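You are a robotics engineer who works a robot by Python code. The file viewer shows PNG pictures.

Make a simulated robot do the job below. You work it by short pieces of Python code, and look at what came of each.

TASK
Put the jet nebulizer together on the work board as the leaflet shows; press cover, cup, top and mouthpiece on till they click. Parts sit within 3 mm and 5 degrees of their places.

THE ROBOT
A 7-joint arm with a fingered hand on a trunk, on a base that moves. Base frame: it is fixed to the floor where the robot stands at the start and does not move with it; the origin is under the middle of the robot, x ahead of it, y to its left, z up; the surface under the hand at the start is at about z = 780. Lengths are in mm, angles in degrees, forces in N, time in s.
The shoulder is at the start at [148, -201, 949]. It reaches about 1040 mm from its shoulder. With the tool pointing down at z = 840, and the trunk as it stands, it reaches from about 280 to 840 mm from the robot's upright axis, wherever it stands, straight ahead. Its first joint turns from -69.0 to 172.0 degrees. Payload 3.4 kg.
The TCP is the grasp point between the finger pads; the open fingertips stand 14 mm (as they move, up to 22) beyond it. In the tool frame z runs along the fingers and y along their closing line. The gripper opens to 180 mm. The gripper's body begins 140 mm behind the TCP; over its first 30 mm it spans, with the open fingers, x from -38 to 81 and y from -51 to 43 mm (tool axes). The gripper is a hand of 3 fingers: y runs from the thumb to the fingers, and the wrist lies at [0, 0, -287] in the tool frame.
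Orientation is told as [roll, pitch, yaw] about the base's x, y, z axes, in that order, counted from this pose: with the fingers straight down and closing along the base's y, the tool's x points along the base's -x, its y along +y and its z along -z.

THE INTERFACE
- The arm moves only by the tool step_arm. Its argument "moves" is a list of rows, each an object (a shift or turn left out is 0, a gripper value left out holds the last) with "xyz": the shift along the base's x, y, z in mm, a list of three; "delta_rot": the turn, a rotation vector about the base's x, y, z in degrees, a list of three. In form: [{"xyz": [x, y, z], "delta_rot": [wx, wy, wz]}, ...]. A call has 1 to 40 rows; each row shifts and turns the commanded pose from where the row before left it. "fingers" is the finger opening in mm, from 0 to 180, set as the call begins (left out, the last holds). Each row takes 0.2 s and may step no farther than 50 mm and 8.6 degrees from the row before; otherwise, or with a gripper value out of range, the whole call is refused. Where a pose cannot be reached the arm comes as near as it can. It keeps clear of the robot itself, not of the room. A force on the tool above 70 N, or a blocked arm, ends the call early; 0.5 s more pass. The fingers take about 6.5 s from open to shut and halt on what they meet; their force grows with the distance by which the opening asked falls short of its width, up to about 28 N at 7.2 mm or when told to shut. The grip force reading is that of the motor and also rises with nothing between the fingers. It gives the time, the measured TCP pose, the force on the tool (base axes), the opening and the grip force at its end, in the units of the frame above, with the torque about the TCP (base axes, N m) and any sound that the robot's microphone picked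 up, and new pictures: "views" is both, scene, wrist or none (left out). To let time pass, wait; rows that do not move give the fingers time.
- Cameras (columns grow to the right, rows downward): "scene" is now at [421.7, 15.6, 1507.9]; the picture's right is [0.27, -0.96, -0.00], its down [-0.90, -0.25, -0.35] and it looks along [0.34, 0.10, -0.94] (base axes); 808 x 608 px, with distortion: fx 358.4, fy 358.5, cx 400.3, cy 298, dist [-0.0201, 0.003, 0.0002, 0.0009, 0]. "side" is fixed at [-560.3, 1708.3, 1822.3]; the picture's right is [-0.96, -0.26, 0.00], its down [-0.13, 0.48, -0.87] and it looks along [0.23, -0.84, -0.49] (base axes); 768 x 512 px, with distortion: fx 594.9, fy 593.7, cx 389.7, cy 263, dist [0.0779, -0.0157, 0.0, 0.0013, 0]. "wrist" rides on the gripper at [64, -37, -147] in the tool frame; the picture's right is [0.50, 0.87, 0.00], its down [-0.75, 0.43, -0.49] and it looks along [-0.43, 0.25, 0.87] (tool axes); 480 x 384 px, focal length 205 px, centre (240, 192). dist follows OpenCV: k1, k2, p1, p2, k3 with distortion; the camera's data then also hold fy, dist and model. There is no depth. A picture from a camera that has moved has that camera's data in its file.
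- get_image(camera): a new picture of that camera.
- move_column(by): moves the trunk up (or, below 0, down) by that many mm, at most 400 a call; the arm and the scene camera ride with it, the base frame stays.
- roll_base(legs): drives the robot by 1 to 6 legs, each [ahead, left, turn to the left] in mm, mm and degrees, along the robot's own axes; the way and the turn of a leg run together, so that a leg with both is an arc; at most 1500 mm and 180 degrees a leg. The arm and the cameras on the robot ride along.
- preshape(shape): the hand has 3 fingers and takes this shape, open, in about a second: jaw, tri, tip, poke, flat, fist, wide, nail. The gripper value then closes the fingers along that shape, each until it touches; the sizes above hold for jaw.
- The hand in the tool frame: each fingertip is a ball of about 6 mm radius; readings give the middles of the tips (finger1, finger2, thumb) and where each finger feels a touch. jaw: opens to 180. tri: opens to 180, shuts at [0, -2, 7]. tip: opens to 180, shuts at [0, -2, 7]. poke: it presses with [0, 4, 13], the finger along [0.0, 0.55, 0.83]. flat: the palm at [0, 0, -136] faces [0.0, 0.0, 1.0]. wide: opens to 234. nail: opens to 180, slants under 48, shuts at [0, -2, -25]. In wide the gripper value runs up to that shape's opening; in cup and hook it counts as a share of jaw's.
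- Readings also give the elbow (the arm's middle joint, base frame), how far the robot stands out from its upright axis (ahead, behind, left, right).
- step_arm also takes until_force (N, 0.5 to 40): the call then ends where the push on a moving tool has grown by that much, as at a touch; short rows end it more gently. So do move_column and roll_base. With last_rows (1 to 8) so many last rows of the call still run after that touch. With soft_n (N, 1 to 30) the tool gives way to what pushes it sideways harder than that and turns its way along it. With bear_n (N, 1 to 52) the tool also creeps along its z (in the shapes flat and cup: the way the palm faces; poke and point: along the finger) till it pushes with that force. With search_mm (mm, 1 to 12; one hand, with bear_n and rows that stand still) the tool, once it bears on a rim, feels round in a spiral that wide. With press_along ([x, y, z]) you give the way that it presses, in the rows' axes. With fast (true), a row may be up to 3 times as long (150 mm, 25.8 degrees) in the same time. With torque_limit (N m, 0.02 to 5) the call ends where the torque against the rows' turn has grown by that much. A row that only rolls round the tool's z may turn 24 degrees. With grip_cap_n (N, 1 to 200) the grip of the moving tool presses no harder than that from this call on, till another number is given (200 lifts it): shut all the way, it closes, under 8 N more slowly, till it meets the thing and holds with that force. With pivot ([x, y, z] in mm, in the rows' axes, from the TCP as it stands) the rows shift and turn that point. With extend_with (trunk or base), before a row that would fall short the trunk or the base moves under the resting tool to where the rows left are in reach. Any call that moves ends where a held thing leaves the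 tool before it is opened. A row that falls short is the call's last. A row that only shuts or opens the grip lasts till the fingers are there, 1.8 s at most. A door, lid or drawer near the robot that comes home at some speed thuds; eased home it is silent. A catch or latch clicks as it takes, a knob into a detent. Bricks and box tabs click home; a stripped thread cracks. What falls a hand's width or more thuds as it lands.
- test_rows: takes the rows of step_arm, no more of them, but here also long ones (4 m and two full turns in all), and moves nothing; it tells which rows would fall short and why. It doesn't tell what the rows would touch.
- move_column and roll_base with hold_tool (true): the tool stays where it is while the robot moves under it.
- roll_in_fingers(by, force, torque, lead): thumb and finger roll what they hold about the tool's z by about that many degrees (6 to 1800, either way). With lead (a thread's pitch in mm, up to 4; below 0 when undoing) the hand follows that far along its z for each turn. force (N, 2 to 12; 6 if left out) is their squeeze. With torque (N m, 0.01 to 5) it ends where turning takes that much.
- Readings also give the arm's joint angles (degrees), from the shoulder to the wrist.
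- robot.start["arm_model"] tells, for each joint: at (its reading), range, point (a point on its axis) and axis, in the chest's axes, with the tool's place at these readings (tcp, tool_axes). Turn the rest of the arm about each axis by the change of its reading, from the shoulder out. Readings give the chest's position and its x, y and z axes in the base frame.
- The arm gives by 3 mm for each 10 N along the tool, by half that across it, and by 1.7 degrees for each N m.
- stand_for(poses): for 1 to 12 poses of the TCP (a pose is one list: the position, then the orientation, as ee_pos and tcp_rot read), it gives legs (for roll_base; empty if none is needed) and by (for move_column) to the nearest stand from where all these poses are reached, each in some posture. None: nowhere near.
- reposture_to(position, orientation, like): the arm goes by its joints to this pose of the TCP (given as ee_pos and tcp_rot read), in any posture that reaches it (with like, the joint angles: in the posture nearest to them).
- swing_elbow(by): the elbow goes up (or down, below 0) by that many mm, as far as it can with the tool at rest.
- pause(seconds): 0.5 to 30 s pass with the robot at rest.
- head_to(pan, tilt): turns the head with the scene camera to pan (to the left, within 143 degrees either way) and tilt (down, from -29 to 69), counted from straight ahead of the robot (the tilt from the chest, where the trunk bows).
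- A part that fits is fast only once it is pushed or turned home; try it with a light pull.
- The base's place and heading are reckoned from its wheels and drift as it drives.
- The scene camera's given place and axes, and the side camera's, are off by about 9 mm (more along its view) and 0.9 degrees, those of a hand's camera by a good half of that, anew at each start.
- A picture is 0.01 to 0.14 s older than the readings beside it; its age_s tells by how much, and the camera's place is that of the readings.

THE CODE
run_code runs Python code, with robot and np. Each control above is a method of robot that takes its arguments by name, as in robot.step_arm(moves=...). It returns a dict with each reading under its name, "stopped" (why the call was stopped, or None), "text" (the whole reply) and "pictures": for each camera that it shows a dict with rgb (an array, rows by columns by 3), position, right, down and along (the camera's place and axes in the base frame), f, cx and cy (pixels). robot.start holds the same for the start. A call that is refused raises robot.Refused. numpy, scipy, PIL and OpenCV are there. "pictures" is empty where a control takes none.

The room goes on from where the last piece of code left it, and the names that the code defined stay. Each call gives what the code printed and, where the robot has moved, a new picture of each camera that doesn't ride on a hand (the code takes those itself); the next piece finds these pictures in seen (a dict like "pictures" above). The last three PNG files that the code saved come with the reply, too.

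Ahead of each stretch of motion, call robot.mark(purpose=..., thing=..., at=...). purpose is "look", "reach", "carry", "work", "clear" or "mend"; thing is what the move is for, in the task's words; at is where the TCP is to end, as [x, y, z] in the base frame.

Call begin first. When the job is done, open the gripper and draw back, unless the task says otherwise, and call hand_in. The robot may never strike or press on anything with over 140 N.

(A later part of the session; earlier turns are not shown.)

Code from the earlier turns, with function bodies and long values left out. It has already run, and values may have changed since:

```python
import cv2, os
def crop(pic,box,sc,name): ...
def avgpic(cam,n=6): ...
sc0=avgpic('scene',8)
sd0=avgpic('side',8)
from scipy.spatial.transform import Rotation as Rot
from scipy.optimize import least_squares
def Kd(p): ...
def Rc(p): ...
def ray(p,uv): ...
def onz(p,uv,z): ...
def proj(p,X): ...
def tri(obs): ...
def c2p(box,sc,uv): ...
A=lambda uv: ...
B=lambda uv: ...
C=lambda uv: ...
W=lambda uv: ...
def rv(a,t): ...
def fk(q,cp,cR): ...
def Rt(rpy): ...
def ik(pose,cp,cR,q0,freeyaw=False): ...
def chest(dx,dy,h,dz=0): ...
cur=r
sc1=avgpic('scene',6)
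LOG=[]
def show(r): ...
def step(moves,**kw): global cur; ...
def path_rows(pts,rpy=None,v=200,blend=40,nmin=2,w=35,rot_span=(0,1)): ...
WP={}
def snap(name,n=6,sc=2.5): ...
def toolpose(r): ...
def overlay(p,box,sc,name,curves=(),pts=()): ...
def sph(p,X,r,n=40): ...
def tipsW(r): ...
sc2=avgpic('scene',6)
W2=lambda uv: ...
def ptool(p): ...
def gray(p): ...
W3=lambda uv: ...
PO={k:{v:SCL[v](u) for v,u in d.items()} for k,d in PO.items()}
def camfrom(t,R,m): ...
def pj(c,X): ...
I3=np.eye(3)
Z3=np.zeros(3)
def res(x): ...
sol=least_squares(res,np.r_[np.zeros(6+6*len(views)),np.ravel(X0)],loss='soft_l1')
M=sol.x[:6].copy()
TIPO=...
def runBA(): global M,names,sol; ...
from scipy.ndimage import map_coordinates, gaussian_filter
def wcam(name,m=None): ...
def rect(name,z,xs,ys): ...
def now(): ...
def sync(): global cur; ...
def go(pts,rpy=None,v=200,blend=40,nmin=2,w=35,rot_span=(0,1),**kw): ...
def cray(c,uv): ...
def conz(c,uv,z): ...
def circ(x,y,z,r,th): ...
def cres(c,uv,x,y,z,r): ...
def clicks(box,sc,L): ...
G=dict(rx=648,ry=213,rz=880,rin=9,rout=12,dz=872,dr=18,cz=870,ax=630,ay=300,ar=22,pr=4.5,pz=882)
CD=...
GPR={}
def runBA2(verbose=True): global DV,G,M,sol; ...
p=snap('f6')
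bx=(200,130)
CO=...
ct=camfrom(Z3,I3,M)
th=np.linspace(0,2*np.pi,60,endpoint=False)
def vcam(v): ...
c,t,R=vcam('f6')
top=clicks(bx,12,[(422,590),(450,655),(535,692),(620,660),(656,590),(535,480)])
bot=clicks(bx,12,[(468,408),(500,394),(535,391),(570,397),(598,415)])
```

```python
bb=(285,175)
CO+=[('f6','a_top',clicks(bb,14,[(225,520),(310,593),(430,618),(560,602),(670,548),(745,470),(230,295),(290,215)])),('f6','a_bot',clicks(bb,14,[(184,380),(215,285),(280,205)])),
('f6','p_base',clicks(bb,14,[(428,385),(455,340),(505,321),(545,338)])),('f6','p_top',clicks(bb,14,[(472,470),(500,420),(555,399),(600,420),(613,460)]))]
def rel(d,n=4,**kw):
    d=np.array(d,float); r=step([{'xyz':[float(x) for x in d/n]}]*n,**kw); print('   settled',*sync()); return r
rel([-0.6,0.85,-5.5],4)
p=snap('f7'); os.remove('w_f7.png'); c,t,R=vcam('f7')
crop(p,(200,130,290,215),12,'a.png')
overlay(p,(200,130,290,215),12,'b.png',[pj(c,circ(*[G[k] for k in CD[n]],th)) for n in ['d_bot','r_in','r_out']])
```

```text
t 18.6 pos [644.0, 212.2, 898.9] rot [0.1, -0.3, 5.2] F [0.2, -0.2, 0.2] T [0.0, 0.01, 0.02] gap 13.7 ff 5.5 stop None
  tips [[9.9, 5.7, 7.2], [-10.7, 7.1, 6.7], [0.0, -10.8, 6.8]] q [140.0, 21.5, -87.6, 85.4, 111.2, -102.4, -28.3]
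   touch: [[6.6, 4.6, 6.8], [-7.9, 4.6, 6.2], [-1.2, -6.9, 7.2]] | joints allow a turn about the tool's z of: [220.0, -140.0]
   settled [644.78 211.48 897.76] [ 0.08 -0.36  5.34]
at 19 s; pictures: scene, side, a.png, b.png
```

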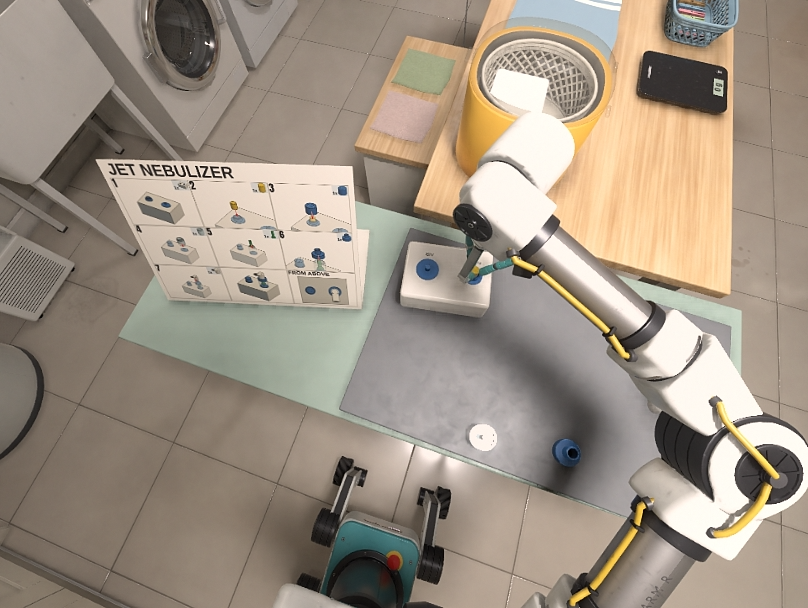

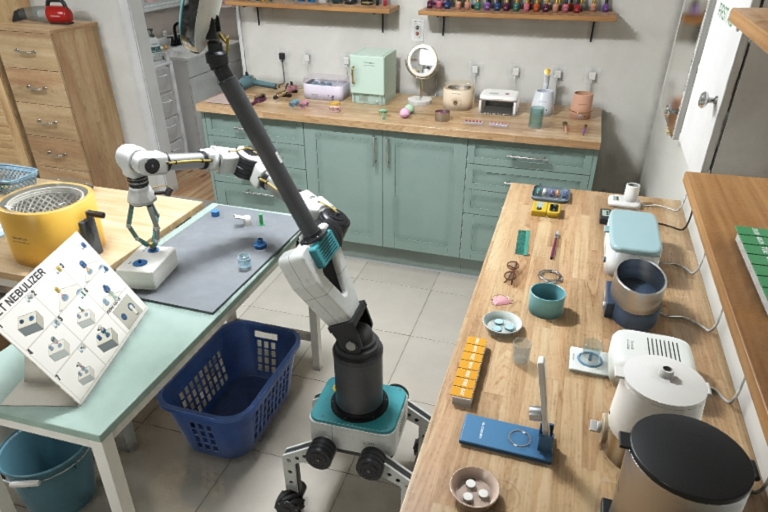

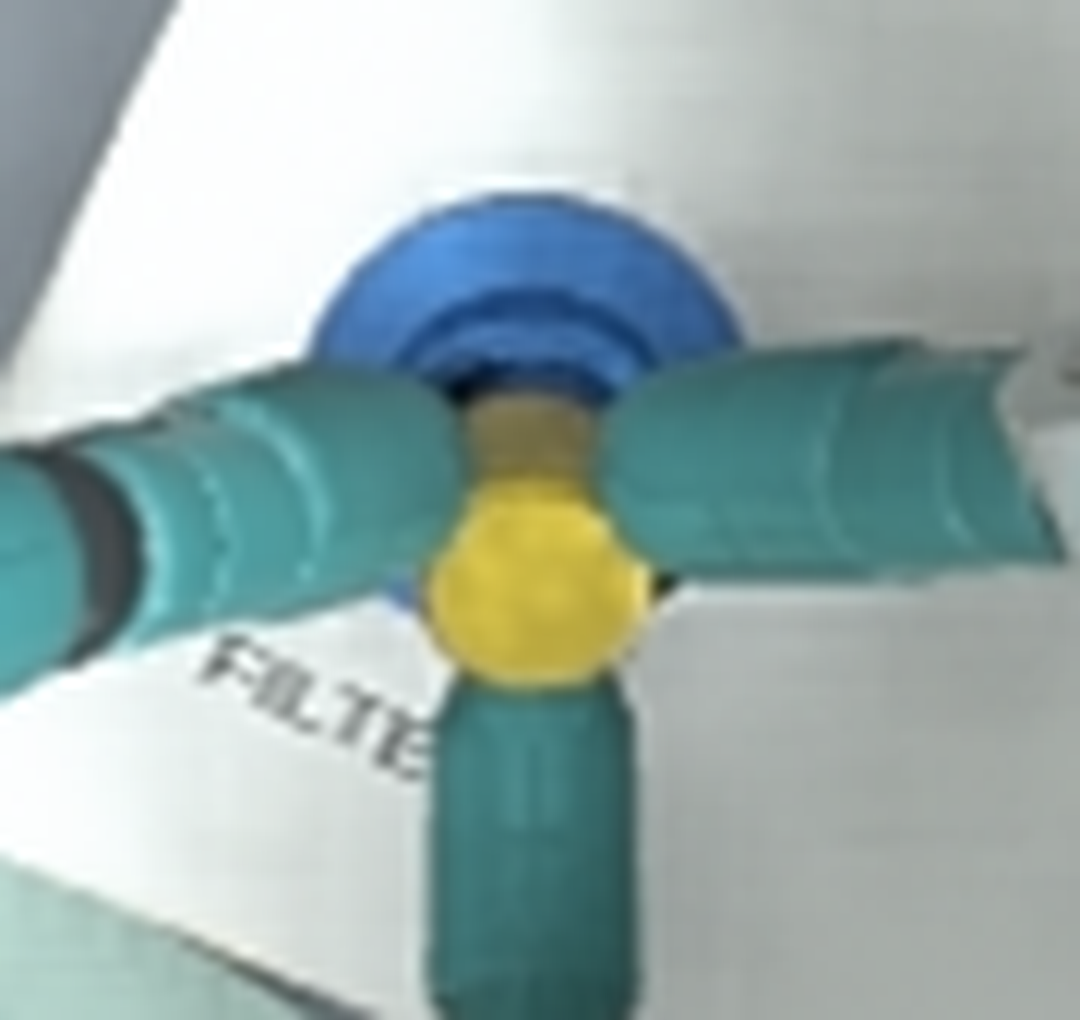

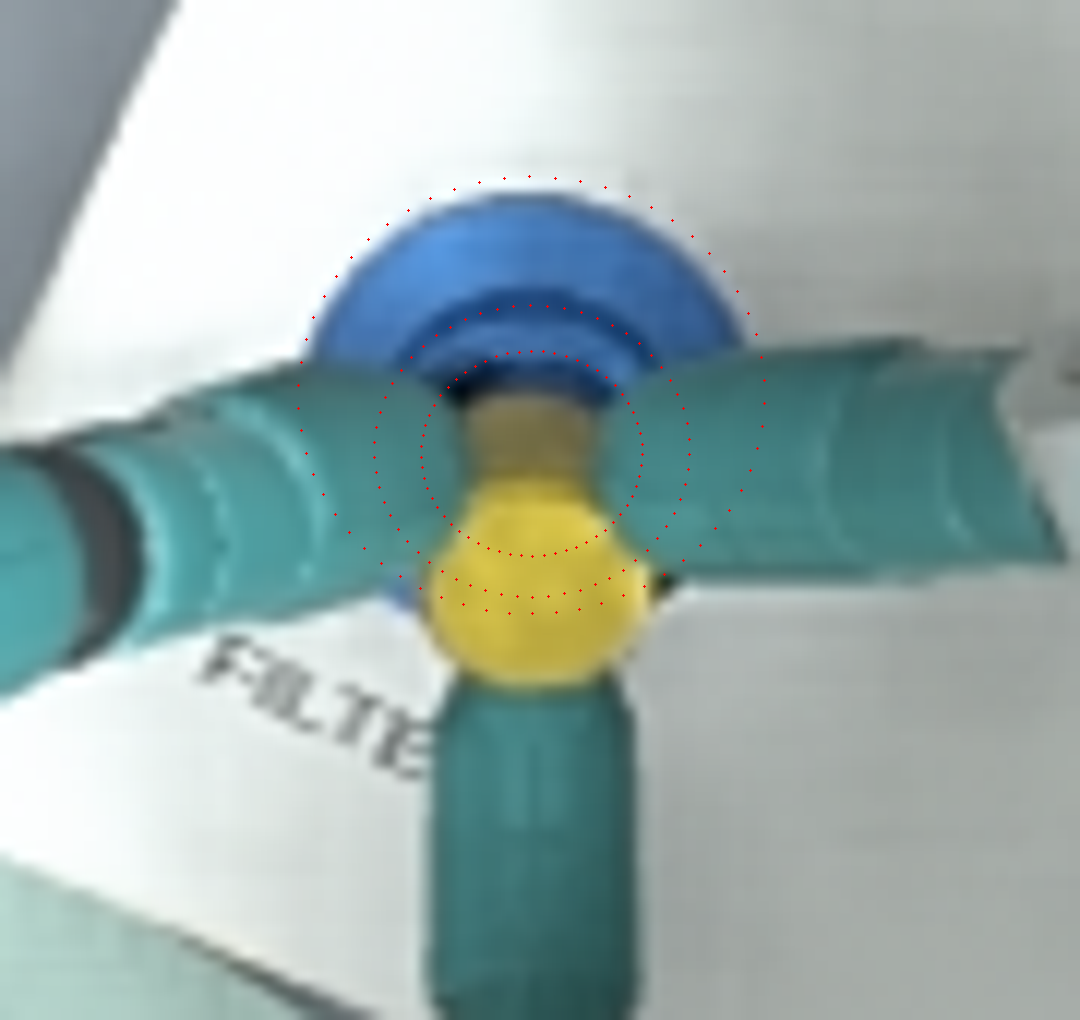

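```python
def blue_edges(v,c,circles,n=72,sr=3.5):
    # silhouette points of blue discs against the white housing
    rgb=WP[v]['rgb']; out=[]
    Rch=rgb[...,0]*.5+rgb[...,1]*.5
    for top_,bot_ in circles:
        ths=np.linspace(0,2*np.pi,n,endpoint=False); res_={top_:[],bot_:[]}
        gt=[G[k] for k in CD[top_]]; gb=[G[k] for k in CD[bot_]]; cen=pj(c,gt[:3])[0]
        a=pj(c,circ(*gt,ths)); b=pj(c,circ(*gb,ths)); a2=pj(c,circ(*gt,ths+.01))
        for u,w_,u2 in zip(a,b,a2):
            t=u2-u; nrm=np.array([t[1],-t[0]])/np.linalg.norm(t); nrm*=np.sign(nrm@(u-cen))
            nm,u0=(bot_,w_) if nrm@(w_-u)>0 else (top_,u)
            ss=np.arange(-sr-1.5,sr+1.51,.1); q=u0+np.outer(ss,nrm)
            if q.min()<1 or q[:,0].max()>478 or q[:,1].max()>382: continue
            col=np.array([map_coordinates(rgb[...,i],q.T[::-1],order=1) for i in range(3)]).T
            i_,o_=col[0],col[-1]
            if not(i_[2]-i_[1]>25 and i_[2]-i_[0]>50 and o_.min()>115 and np.ptp(o_)<22): continue
            if (col[:,1]-col[:,2]).max()>8: continue
            y=col[:,0]*.3+col[:,1]*.59+col[:,2]*.11; g=np.gradient(gaussian_filter(y,5)); k=np.argmax(g)
            if abs(ss[k])<sr: res_[nm].append(q[k])
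        out+=[(v,k,np.array(x)) for k,x in res_.items() if len(x)]
    return out
DISCS=[('d_top','d_bot'),('a_top','a_bot')]
def locate(v,extra=(),discs=DISCS):
    t0,R_=ptool(WP[v]); t1=np.array(LOG[-1]['ee_pos']); d=np.zeros(6)
    for it in range(2):
        c=camfrom(t0+d[:3],Rot.from_rotvec(d[3:],degrees=True).as_matrix()@R_,M); E=blue_edges(v,c,discs)+list(extra)
        def f(d):
            c=camfrom(t0+d[:3],Rot.from_rotvec(d[3:],degrees=True).as_matrix()@R_,M)
            return np.concatenate([d/[.6,.6,.5,.08,.08,.08],(t0+d[:3]-t1)/[.8,.8,.6]]+[cres(c,uv,*[G[k] for k in CD[cn]])/.7 for _,cn,uv in E])
        so=least_squares(f,d,loss='soft_l1'); d=so.x
    DV[v]=d; print(v,'tcp',t0+d[:3],'d',d,[(e[1],len(e[2])) for e in E],'rms',np.sqrt(np.mean(so.fun[9:]**2))*.7); return E
# replace hand-picked disc edges by measured ones
newCO=[x for x in CO if x[1] not in('d_top','d_bot','a_top','a_bot')]
for v in ['f2','f3','f4','f6','f7']: newCO+=[(a,b,u[::2]) for a,b,u in blue_edges(v,vcam(v)[0],DISCS)]
CO=newCO+[('f7','r_base',clicks(bx,12,[(400,355),(455,305),(530,287),(605,305),(660,352)])),('f7','r_out',clicks(bx,12,[(420,368),(470,332),(530,319),(595,333),(638,365)])),('f7','r_in',clicks(bx,12,[(450,388),(490,366),(530,361),(575,368),(612,390)]))]
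PO['txtF']['f7']=c2p(bx,12,(203,683))
runBA2()
c,t,R=vcam('f7'); print(t,'ring in tool',R.T@(np.array([G['rx'],G['ry'],G['rz']])-t))
ct=camfrom(Z3,I3,M)
for h in (14,15,16):
    f=lambda x:np.r_[cres(ct,top,x[0],x[1],x[2],x[3]),cres(ct,bot,x[4],x[5],x[2]+h,x[3]),(x[0]+.3)/1,(x[1]-.7)/1]
    print(h,least_squares(f,[0,.7,3,7.5,0,.7]).x)
```

```text
M [-1.67  0.88 -0.86 -0.39 -0.46 -0.  ] [0.42 0.59 0.82 0.17 0.12 0.12] cost 67.98296911762532
{'f1': [-0.0, -0.2, 0.0], 'f2': [0.7, 0.4, -0.1], 'f3': [-0.1, 0.1, -0.1], 'f4': [-0.9, -0.1, -0.2], 'f6': [1.0, -0.1, -0.3], 'f7': [-0.8, -0.1, 0.7], 's0': [-2.9, 1.1, 0.1], 's1': [0.1, 0.1, 0.0]}
filter [623.66 109.56 810.96]
{'rx': '643.6±0.7', 'ry': '210.8±0.5', 'rz': '878.5±1.0', 'rin': '8.3±0.1', 'rout': '11.7±0.1', 'dz': '871.6±1.0', 'dr': '17.9±0.1', 'cz': '868.6±1.0', 'ax': '632.2±0.7', 'ay': '298.2±0.9', 'ar': '21.8±0.1', 'pr': '5.0±0.1', 'pz': '882.0±1.0'}
[644.01 211.34 898.43] ring in tool [ 0.62 -0.51 19.89]
14 [-0.26  0.76  3.09  7.98  0.13 -0.17]
15 [-0.26  0.76  3.09  7.98 -0.21  0.03]
16 [-0.26  0.76  3.09  7.98 -0.54  0.24]
at 19 s; pictures: none, as the robot has not moved
```

```python
step([{'xyz':[-0.5,-0.5,-0.3]},{'xyz':[-0.1,-0.1,-0.7]}]+[{'xyz':[0,0,-1]}]*6,until_force=3)
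p=snap('f8'); os.remove('w_f8.png'); locate('f8'); c,t,R=vcam('f8'); print('ring in tool',R.T@(np.array([G['rx'],G['ry'],G['rz']])-t))
crop(p,(200,130,290,215),12,'a.png')
```

```text
t 21.0 pos [642.7, 209.6, 892.0] rot [0.2, -0.3, 5.2] F [-0.2, 1.7, 2.3] T [0.02, 0.01, 0.01] gap 13.7 ff 6.4 stop None
  tips [[9.9, 5.7, 7.2], [-10.7, 7.1, 6.7], [0.0, -10.8, 6.8]] q [139.4, 22.2, -87.7, 86.6, 110.8, -101.9, -27.9]
   touch: [[6.4, 3.9, 6.8], [-8.9, 5.4, 9.0], [-1.3, -7.2, 7.7]] | joints allow a turn about the tool's z of: [220.0, -140.0]
f8 tcp [642.59 209.6  892.27] d [-0.15  0.86  0.08  0.01  0.    0.01] [('d_top', 2), ('d_bot', 20), ('a_top', 24), ('a_bot', 17)] rms 0.12735421011916054
ring in tool [-0.96  1.12 13.75]
at 21 s; pictures: scene, side, a.png
```

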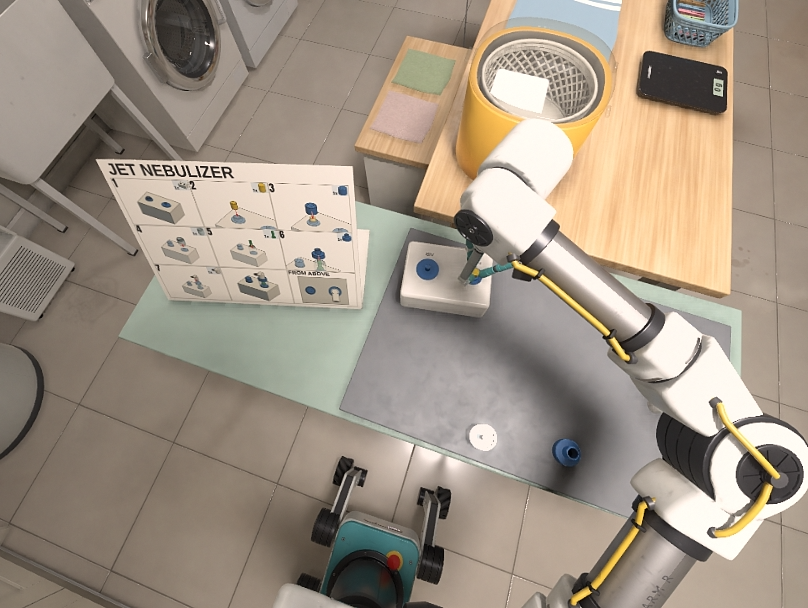

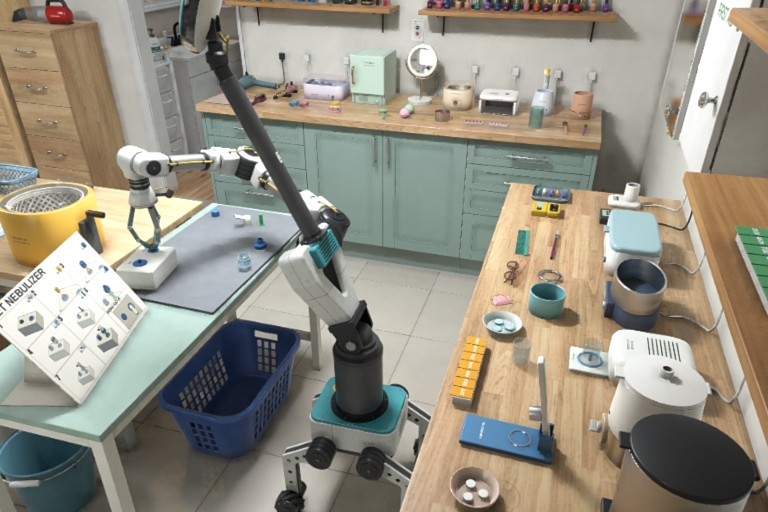

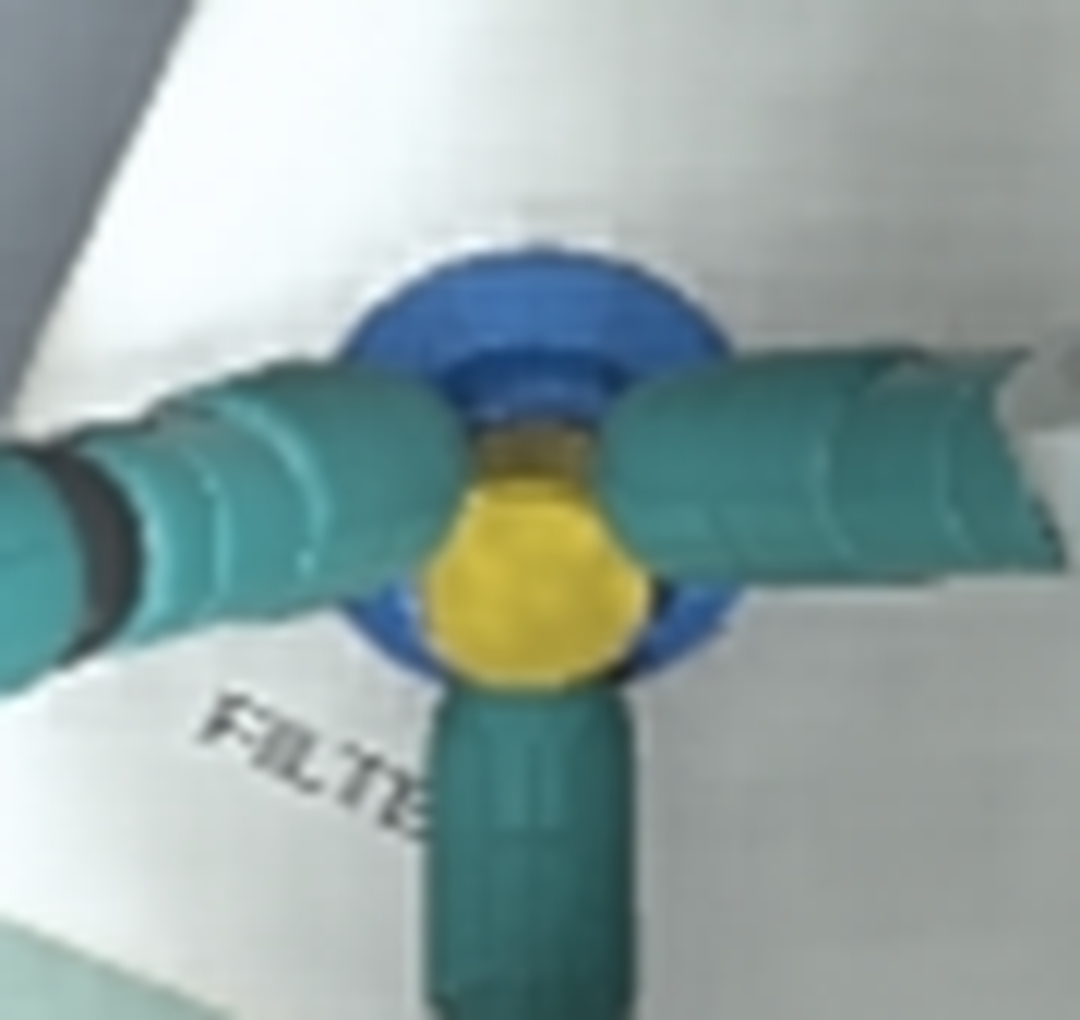

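```python
robot.mark(purpose='clear',thing='filter',at=[643,210,893])
step([{'xyz':[0.1,0.2,0.3]}]*3,fingers=30)
p=snap('f9'); os.remove('w_f9.png'); locate('f9'); c,t,R=vcam('f9')
crop(p,(200,130,290,215),12,'a.png')
overlay(p,(215,145,275,200),18,'b.png',[pj(c,circ(G['rx'],G['ry'],G['dz']+15.5,8,th)),pj(c,circ(*[G[k] for k in CD['d_bot']],th))])
```

```text
t 22.6 pos [644.3, 208.7, 892.1] rot [0.1, -0.3, 5.2] F [-0.7, 0.1, 0.4] T [0.03, 0.04, -0.02] gap 31.3 ff 0.2 stop None
  tips [[18.8, 11.0, 7.2], [-17.8, 10.9, 7.6], [0.1, -22.2, 7.1]] q [139.3, 22.2, -87.7, 86.5, 110.7, -101.8, -28.0]
   joints allow a turn about the tool's z of: [220.0, -140.0]
f9 tcp [643.44 209.14 890.64] d [-1.08 -0.51  0.93  0.01  0.01 -0.  ] [('d_top', 15), ('d_bot', 22), ('a_top', 35), ('a_bot', 22)] rms 0.2872296619998237
at 23 s; pictures: scene, side, a.png, b.png
```

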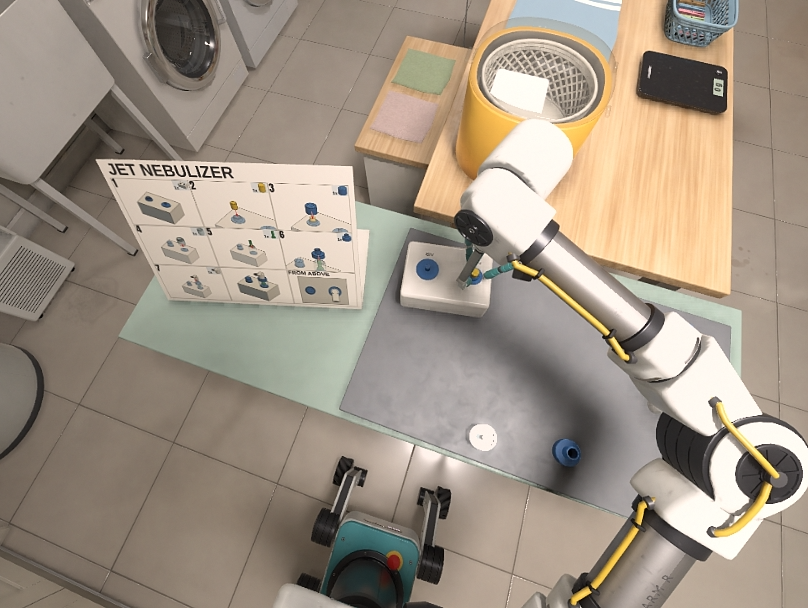

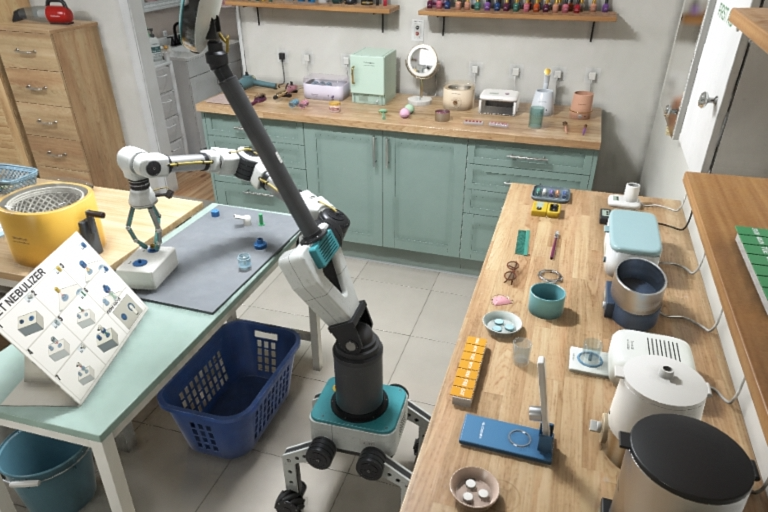

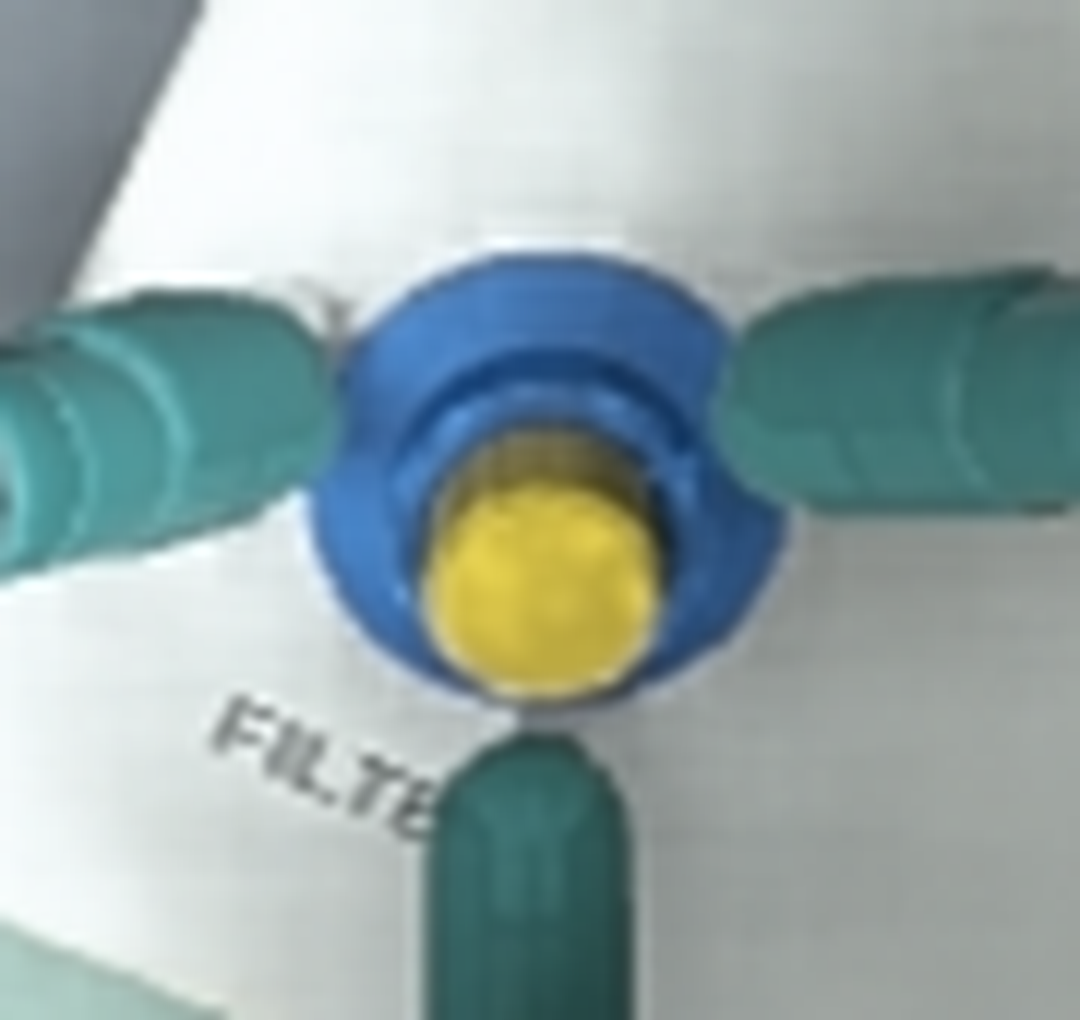

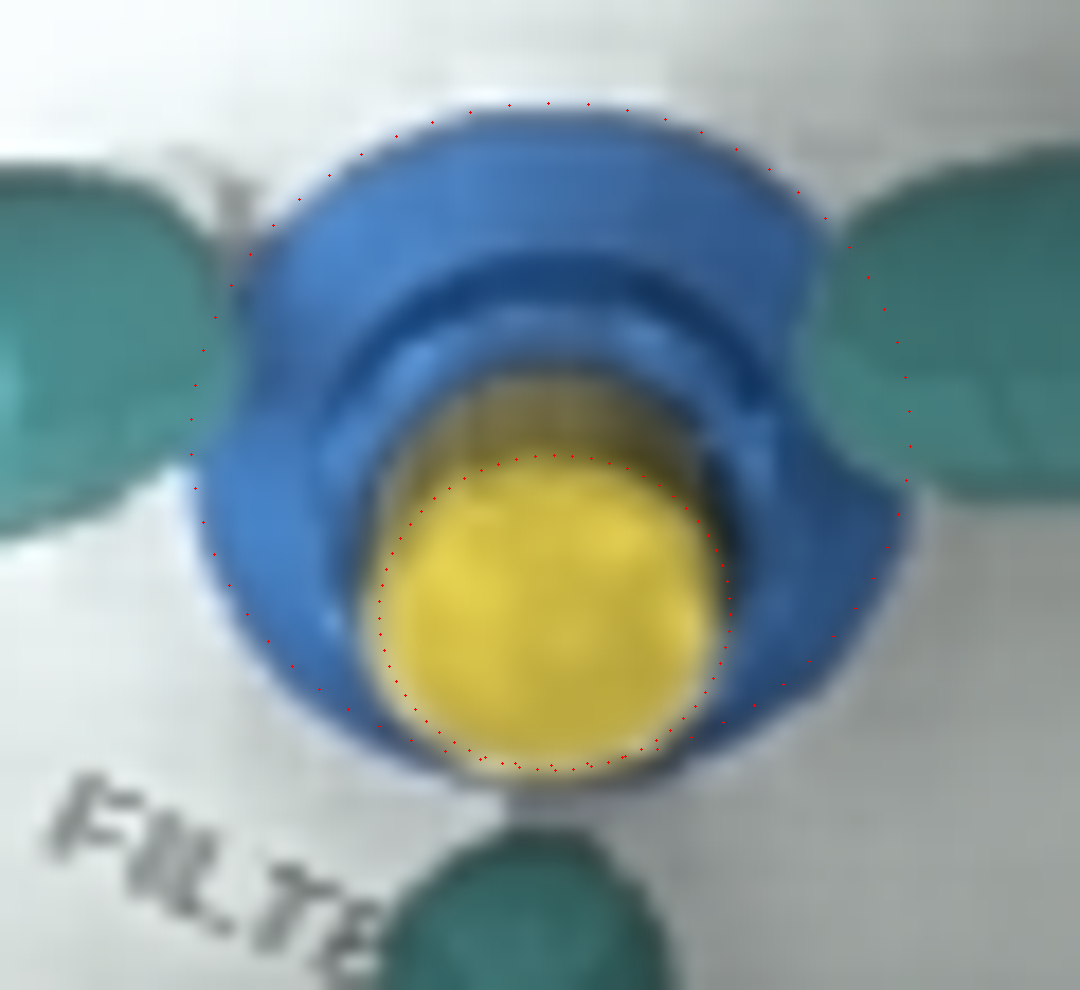

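```python
crop(sc1,(410,215,540,330),8,'a.png'); crop(sc1,(460,310,710,475),5.5,'b.png'); crop(sc2,(395,230,525,325),8,'c.png')
```

```text
at 23 s; pictures: a.png, b.png, c.png
```

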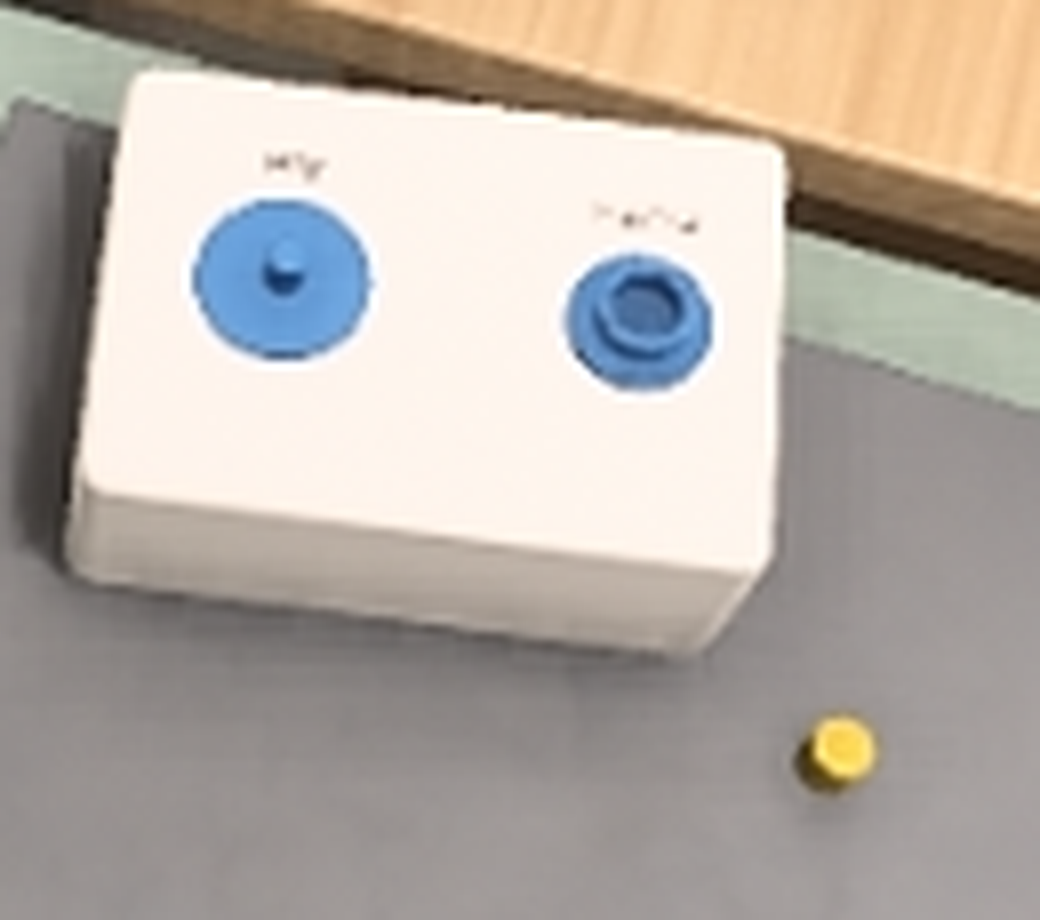

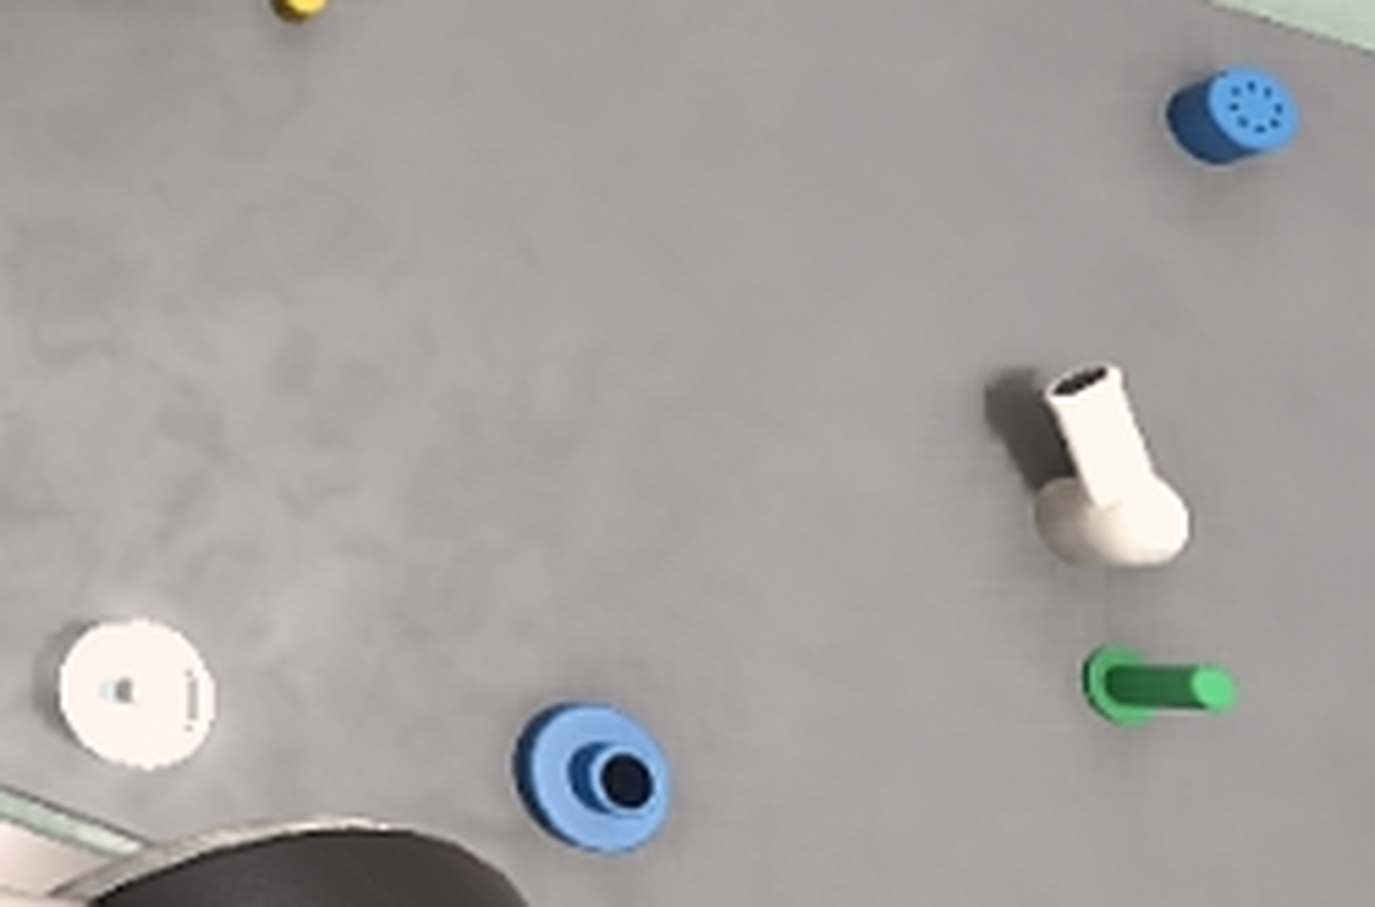

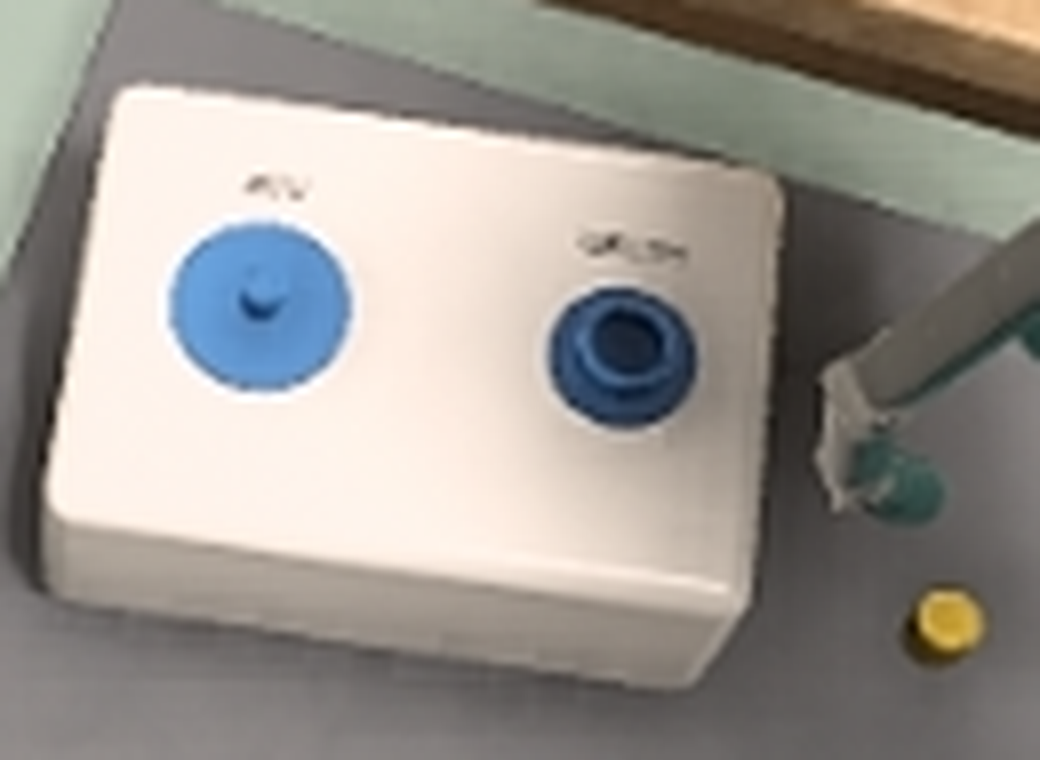

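```python
A1=lambda u:c2p((410,215),8,u);B1=lambda u:c2p((460,310),5.5,u);A2=lambda u:c2p((395,230),8,u);S2=lambda u:c2p((110,170),8,u)
OB={'filter':{'sc0':A((909,790)),'sc1':A1((843,747)),'sc2':A2((950,620)),'sd':C((555,400))},
'air':{'sc2':A2((260,305)),'sd':S2((240,742))},'ring':{'sc2':A2((627,338)),'sd':S2((347,620))},
'air0':{'sc0':A((317,325)),'sc1':A1((282,277)),'sd':C((213,442))},
'cover':{'sc0':B((1244,120)),'sc1':B1((1255,107)),'sd':C((806,110))},
'green':{'sc0':B((1118,651)),'sc1':B1((1214,689)),'sd':C((1123,134))},
'greenb':{'sc0':B((1081,651)),'sc1':B1((1121,686)),'sd':C((1130,208))},
'top':{'sc0':B((584,737)),'sc1':B1((626,781)),'sd':C((1121,305)),'s0':W3((298,131))},
'cup':{'sc0':B((147,657)),'sc1':B1((144,695)),'sd':C((1008,420)),'s0':W3((551,248)),'s1':W3((101,129))},
'mptip':{'sc0':B((1030,372)),'sc1':B1((1082,381)),'sd':C((940,147)),'s0':W3((39,284))},
'mp':{'sc0':B((1085,497)),'sc1':B1((1140,521)),'sd':C((1032,163))},
'bFL':{'sc1':A1((18,98)),'f6':W2((700,616)),'s0':W3((633,733))},
}
KN={'filter':[623.6,109.5,811],'air':[G['ax'],G['ay'],G['dz']],'ring':[G['rx'],G['ry'],G['rz']]}
PIC={'sc0':sc0,'sc1':sc1,'sc2':sc2,'sd':sd0}
def adj(p,m,off=Z3):
    q=dict(p); R=Rc(p); R2=R@Rot.from_rotvec(m[3:],degrees=True).as_matrix(); q['position']=p['position']+R@m[:3]+off; q['right'],q['down'],q['along']=R2.T; return q
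nm=list(OB); X0=[tri([(PIC.get(v) or WP[v],u) for v,u in OB[k].items()])[0] for k in nm]
WC={v:vcam(v)[0] for v in ('s0','s1','f6')}
def f(x):
    cams={'sc0':adj(sc0,x[:6],x[12:15]),'sc1':adj(sc1,x[:6]),'sc2':adj(sc2,x[:6]),'sd':adj(sd0,x[6:12])}
    r=[x[:6]/[6,6,10,.7,.7,.7],x[6:12]/[6,6,10,.7,.7,.7],(x[12:15]-DV['s0'][:3])/1.5]
    for k,X in zip(nm,x[15:].reshape(-1,3)):
        for v,u in OB[k].items(): r.append(((proj(cams[v],X) if v in cams else pj(WC[v],X))[0]-u)/.4)
        if k in KN: r.append((X-KN[k])/.5)
    return np.concatenate(r)
so=least_squares(f,np.r_[np.zeros(15),np.ravel(X0)],loss='soft_l1'); MS=so.x[:6]; MD=so.x[6:12]; print(so.x[:15],so.cost)
PP=dict(zip(nm,so.x[15:].reshape(-1,3)))
for k in PP: print(k,PP[k])
```

```text
[-0.59  3.9   0.61 -0.81 -0.64 -0.08  1.05  0.81  2.03 -0.11  0.44 -0.02 -2.88  1.2   0.13] 14.65531884252008
filter [623.34 109.88 810.93]
air [632.24 298.13 871.51]
ring [643.66 210.79 878.65]
air0 [681.76 278.42 869.94]
cover [ 672.68 -226.47  816.28]
green [ 461.8  -202.33  839.52]
greenb [ 461.94 -204.06  793.35]
top [383.8  -31.62 827.75]
cup [366.3  123.33 843.45]
mptip [ 548.16 -155.5   840.97]
mp [ 512.16 -188.14  822.39]
bFL [755.96 364.89 794.5 ]
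at 23 s; pictures: none, as the robot has not moved
```

```python
robot.mark(purpose='reach',thing='cover',at=[673,-226,817])
go([[643,210,930],[660,60,925],[672.7,-226.5,880],[672.7,-226.5,850]],[0,0,5],v=220,blend=35,fingers=48)
p=snap('c1'); crop(p,(190,120,300,230),9,'a.png')
```

```text
t 26.6 pos [671.7, -225.2, 852.7] rot [0.1, 0.2, 4.9] F [0.1, 0.1, -0.7] T [-0.02, -0.03, -0.01] gap 49.1 ff 0.0 stop None
  tips [[25.6, 14.9, 7.2], [-26.3, 15.4, 6.8], [-0.3, -29.9, 7.0]] q [139.4, 53.2, -97.3, 72.6, 99.8, -105.3, -74.8]
   joints allow a turn about the tool's z of: [250.0, -90.0]
   settled [ 672.89 -223.66  852.89] [0.12 0.17 4.86]
at 27 s; pictures: scene, side, w_c1.png, a.png
```

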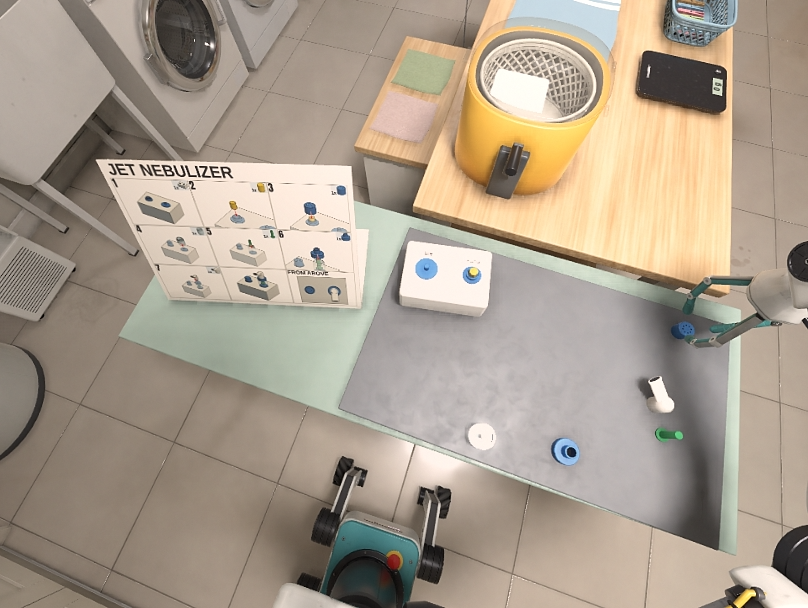

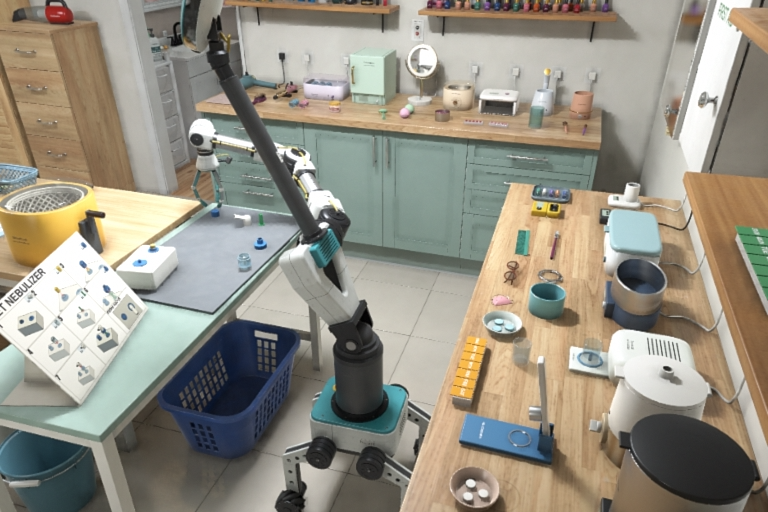

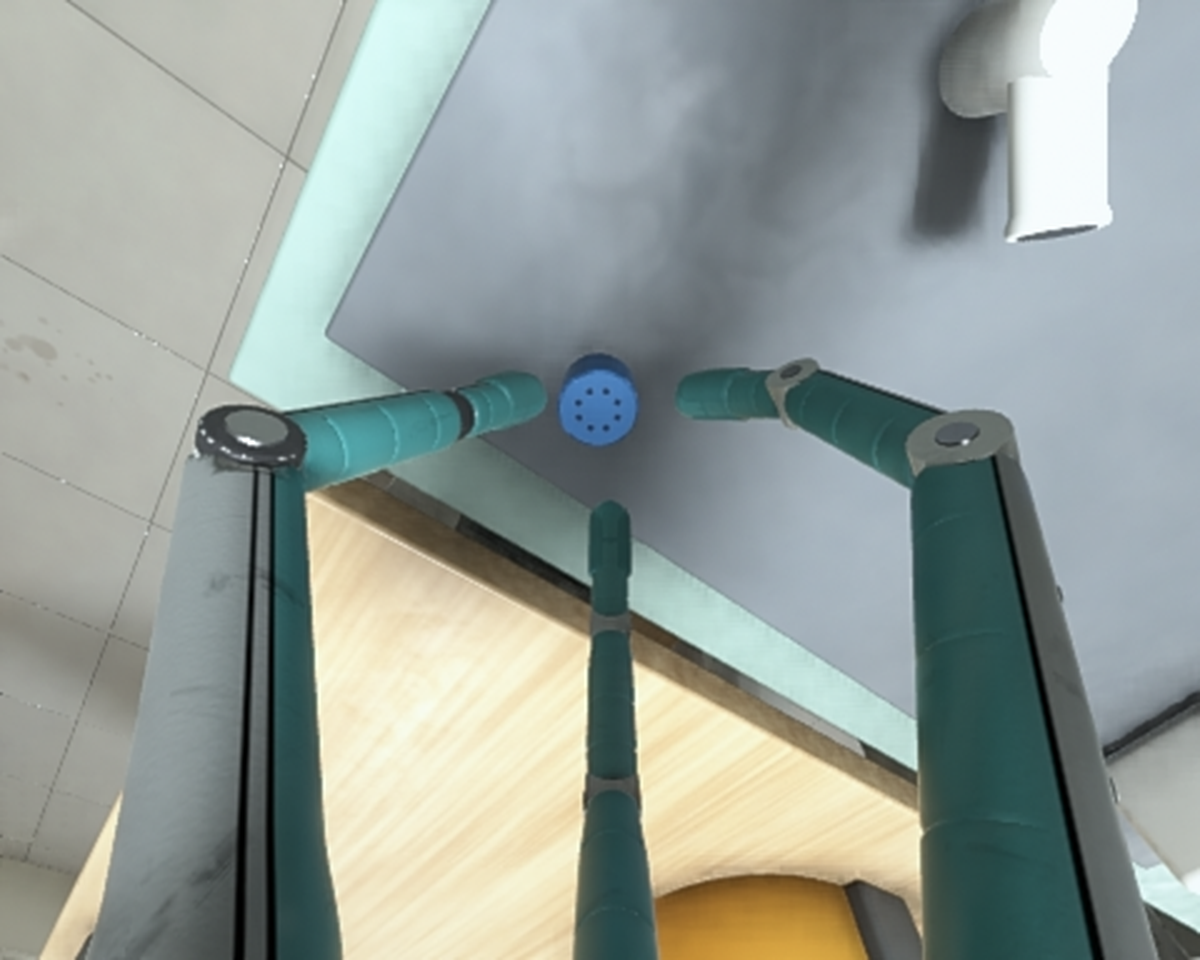

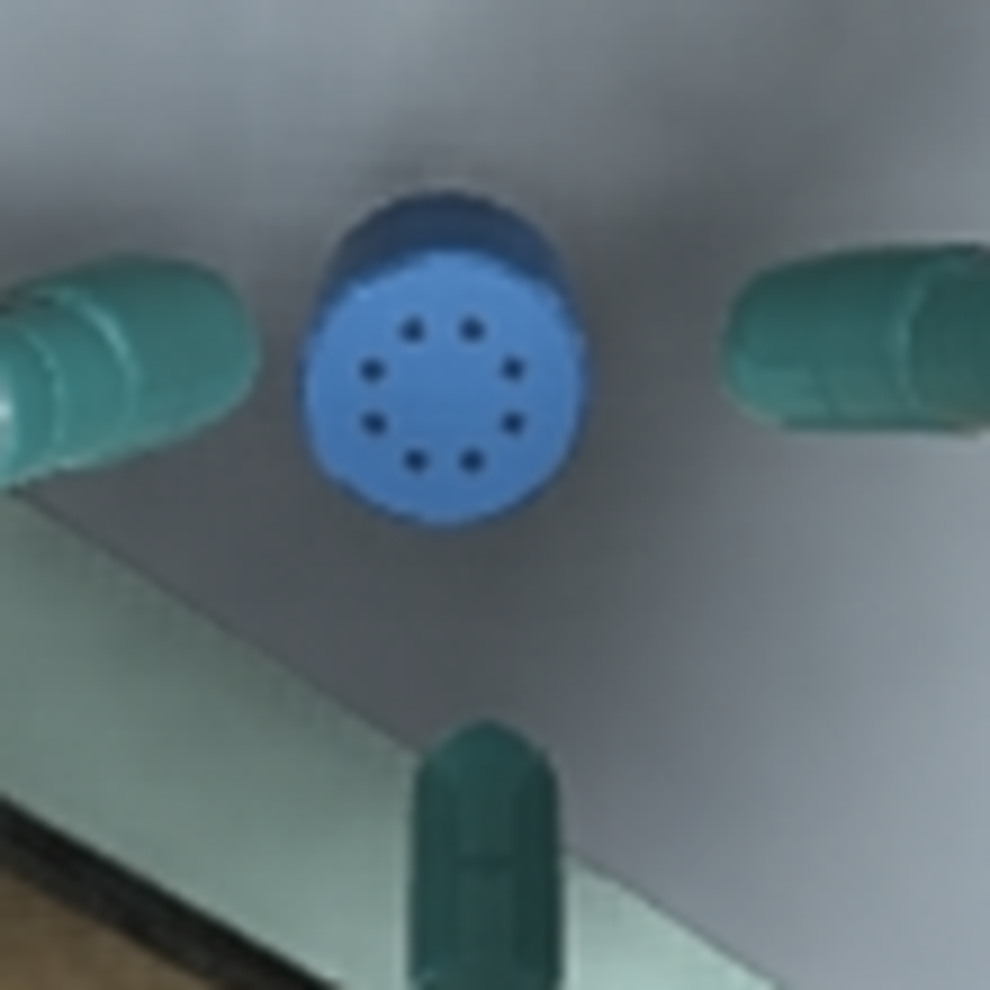

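```python
def avgpose(v):
    t0,_=ptool(WP[v]); DV[v]=np.r_[(np.array(LOG[-1]['ee_pos'])-t0)/2,0,0,0]; return vcam(v)
c,t,R=avgpose('c1'); b9=(190,120)
tp=clicks(b9,9,[(303,390),(345,288),(443,250),(543,290),(585,390),(543,487),(443,526),(343,484)]); bt=clicks(b9,9,[(345,238),(390,204),(445,191),(500,204),(545,240)])
so=least_squares(lambda x:np.r_[cres(c,tp,*x),cres(c,bt,x[0],x[1],794.7,x[3])],[672,-226,817,15]); print(so.x,t); COV=so.x
def goto(pts,rpy,t,**kw):
    # like go, but from the best estimate t of the TCP
    global cur
    sync(); cur['ee_pos']=list(t); a={k:kw.pop(k) for k in ('v','blend','nmin','w','rot_span') if k in kw}
    r=step(path_rows(pts,rpy,**a),**kw); print('   settled',*sync()); return r
goto([[COV[0],COV[1],838],[COV[0],COV[1],COV[2]-2]],[0,0,5],t,v=60,blend=8,fingers=42)
p=snap('c2'); os.remove('w_c2.png'); crop(p,(190,120,300,230),9,'a.png'); c,t,R=avgpose('c2'); print(t)
```

```text
[ 675.1  -227.72  816.62   15.31] [ 672.29 -224.43  852.79]
t 28.4 pos [675.3, -227.7, 814.4] rot [0.1, 0.2, 4.9] F [0.1, -0.2, 0.0] T [0.02, 0.0, 0.04] gap 40.6 ff 0.0 stop None
  tips [[23.3, 12.9, 7.4], [-24.2, 14.6, 8.9], [0.3, -26.6, 6.6]] q [135.8, 54.9, -97.2, 74.6, 98.4, -102.0, -74.7]
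   joints allow a turn about the tool's z of: [250.0, -90.0]
   settled [ 675.28 -228.27  814.67] [0.03 0.23 4.97]
[ 675.29 -227.99  814.53]
at 28 s; pictures: scene, side, a.png
```

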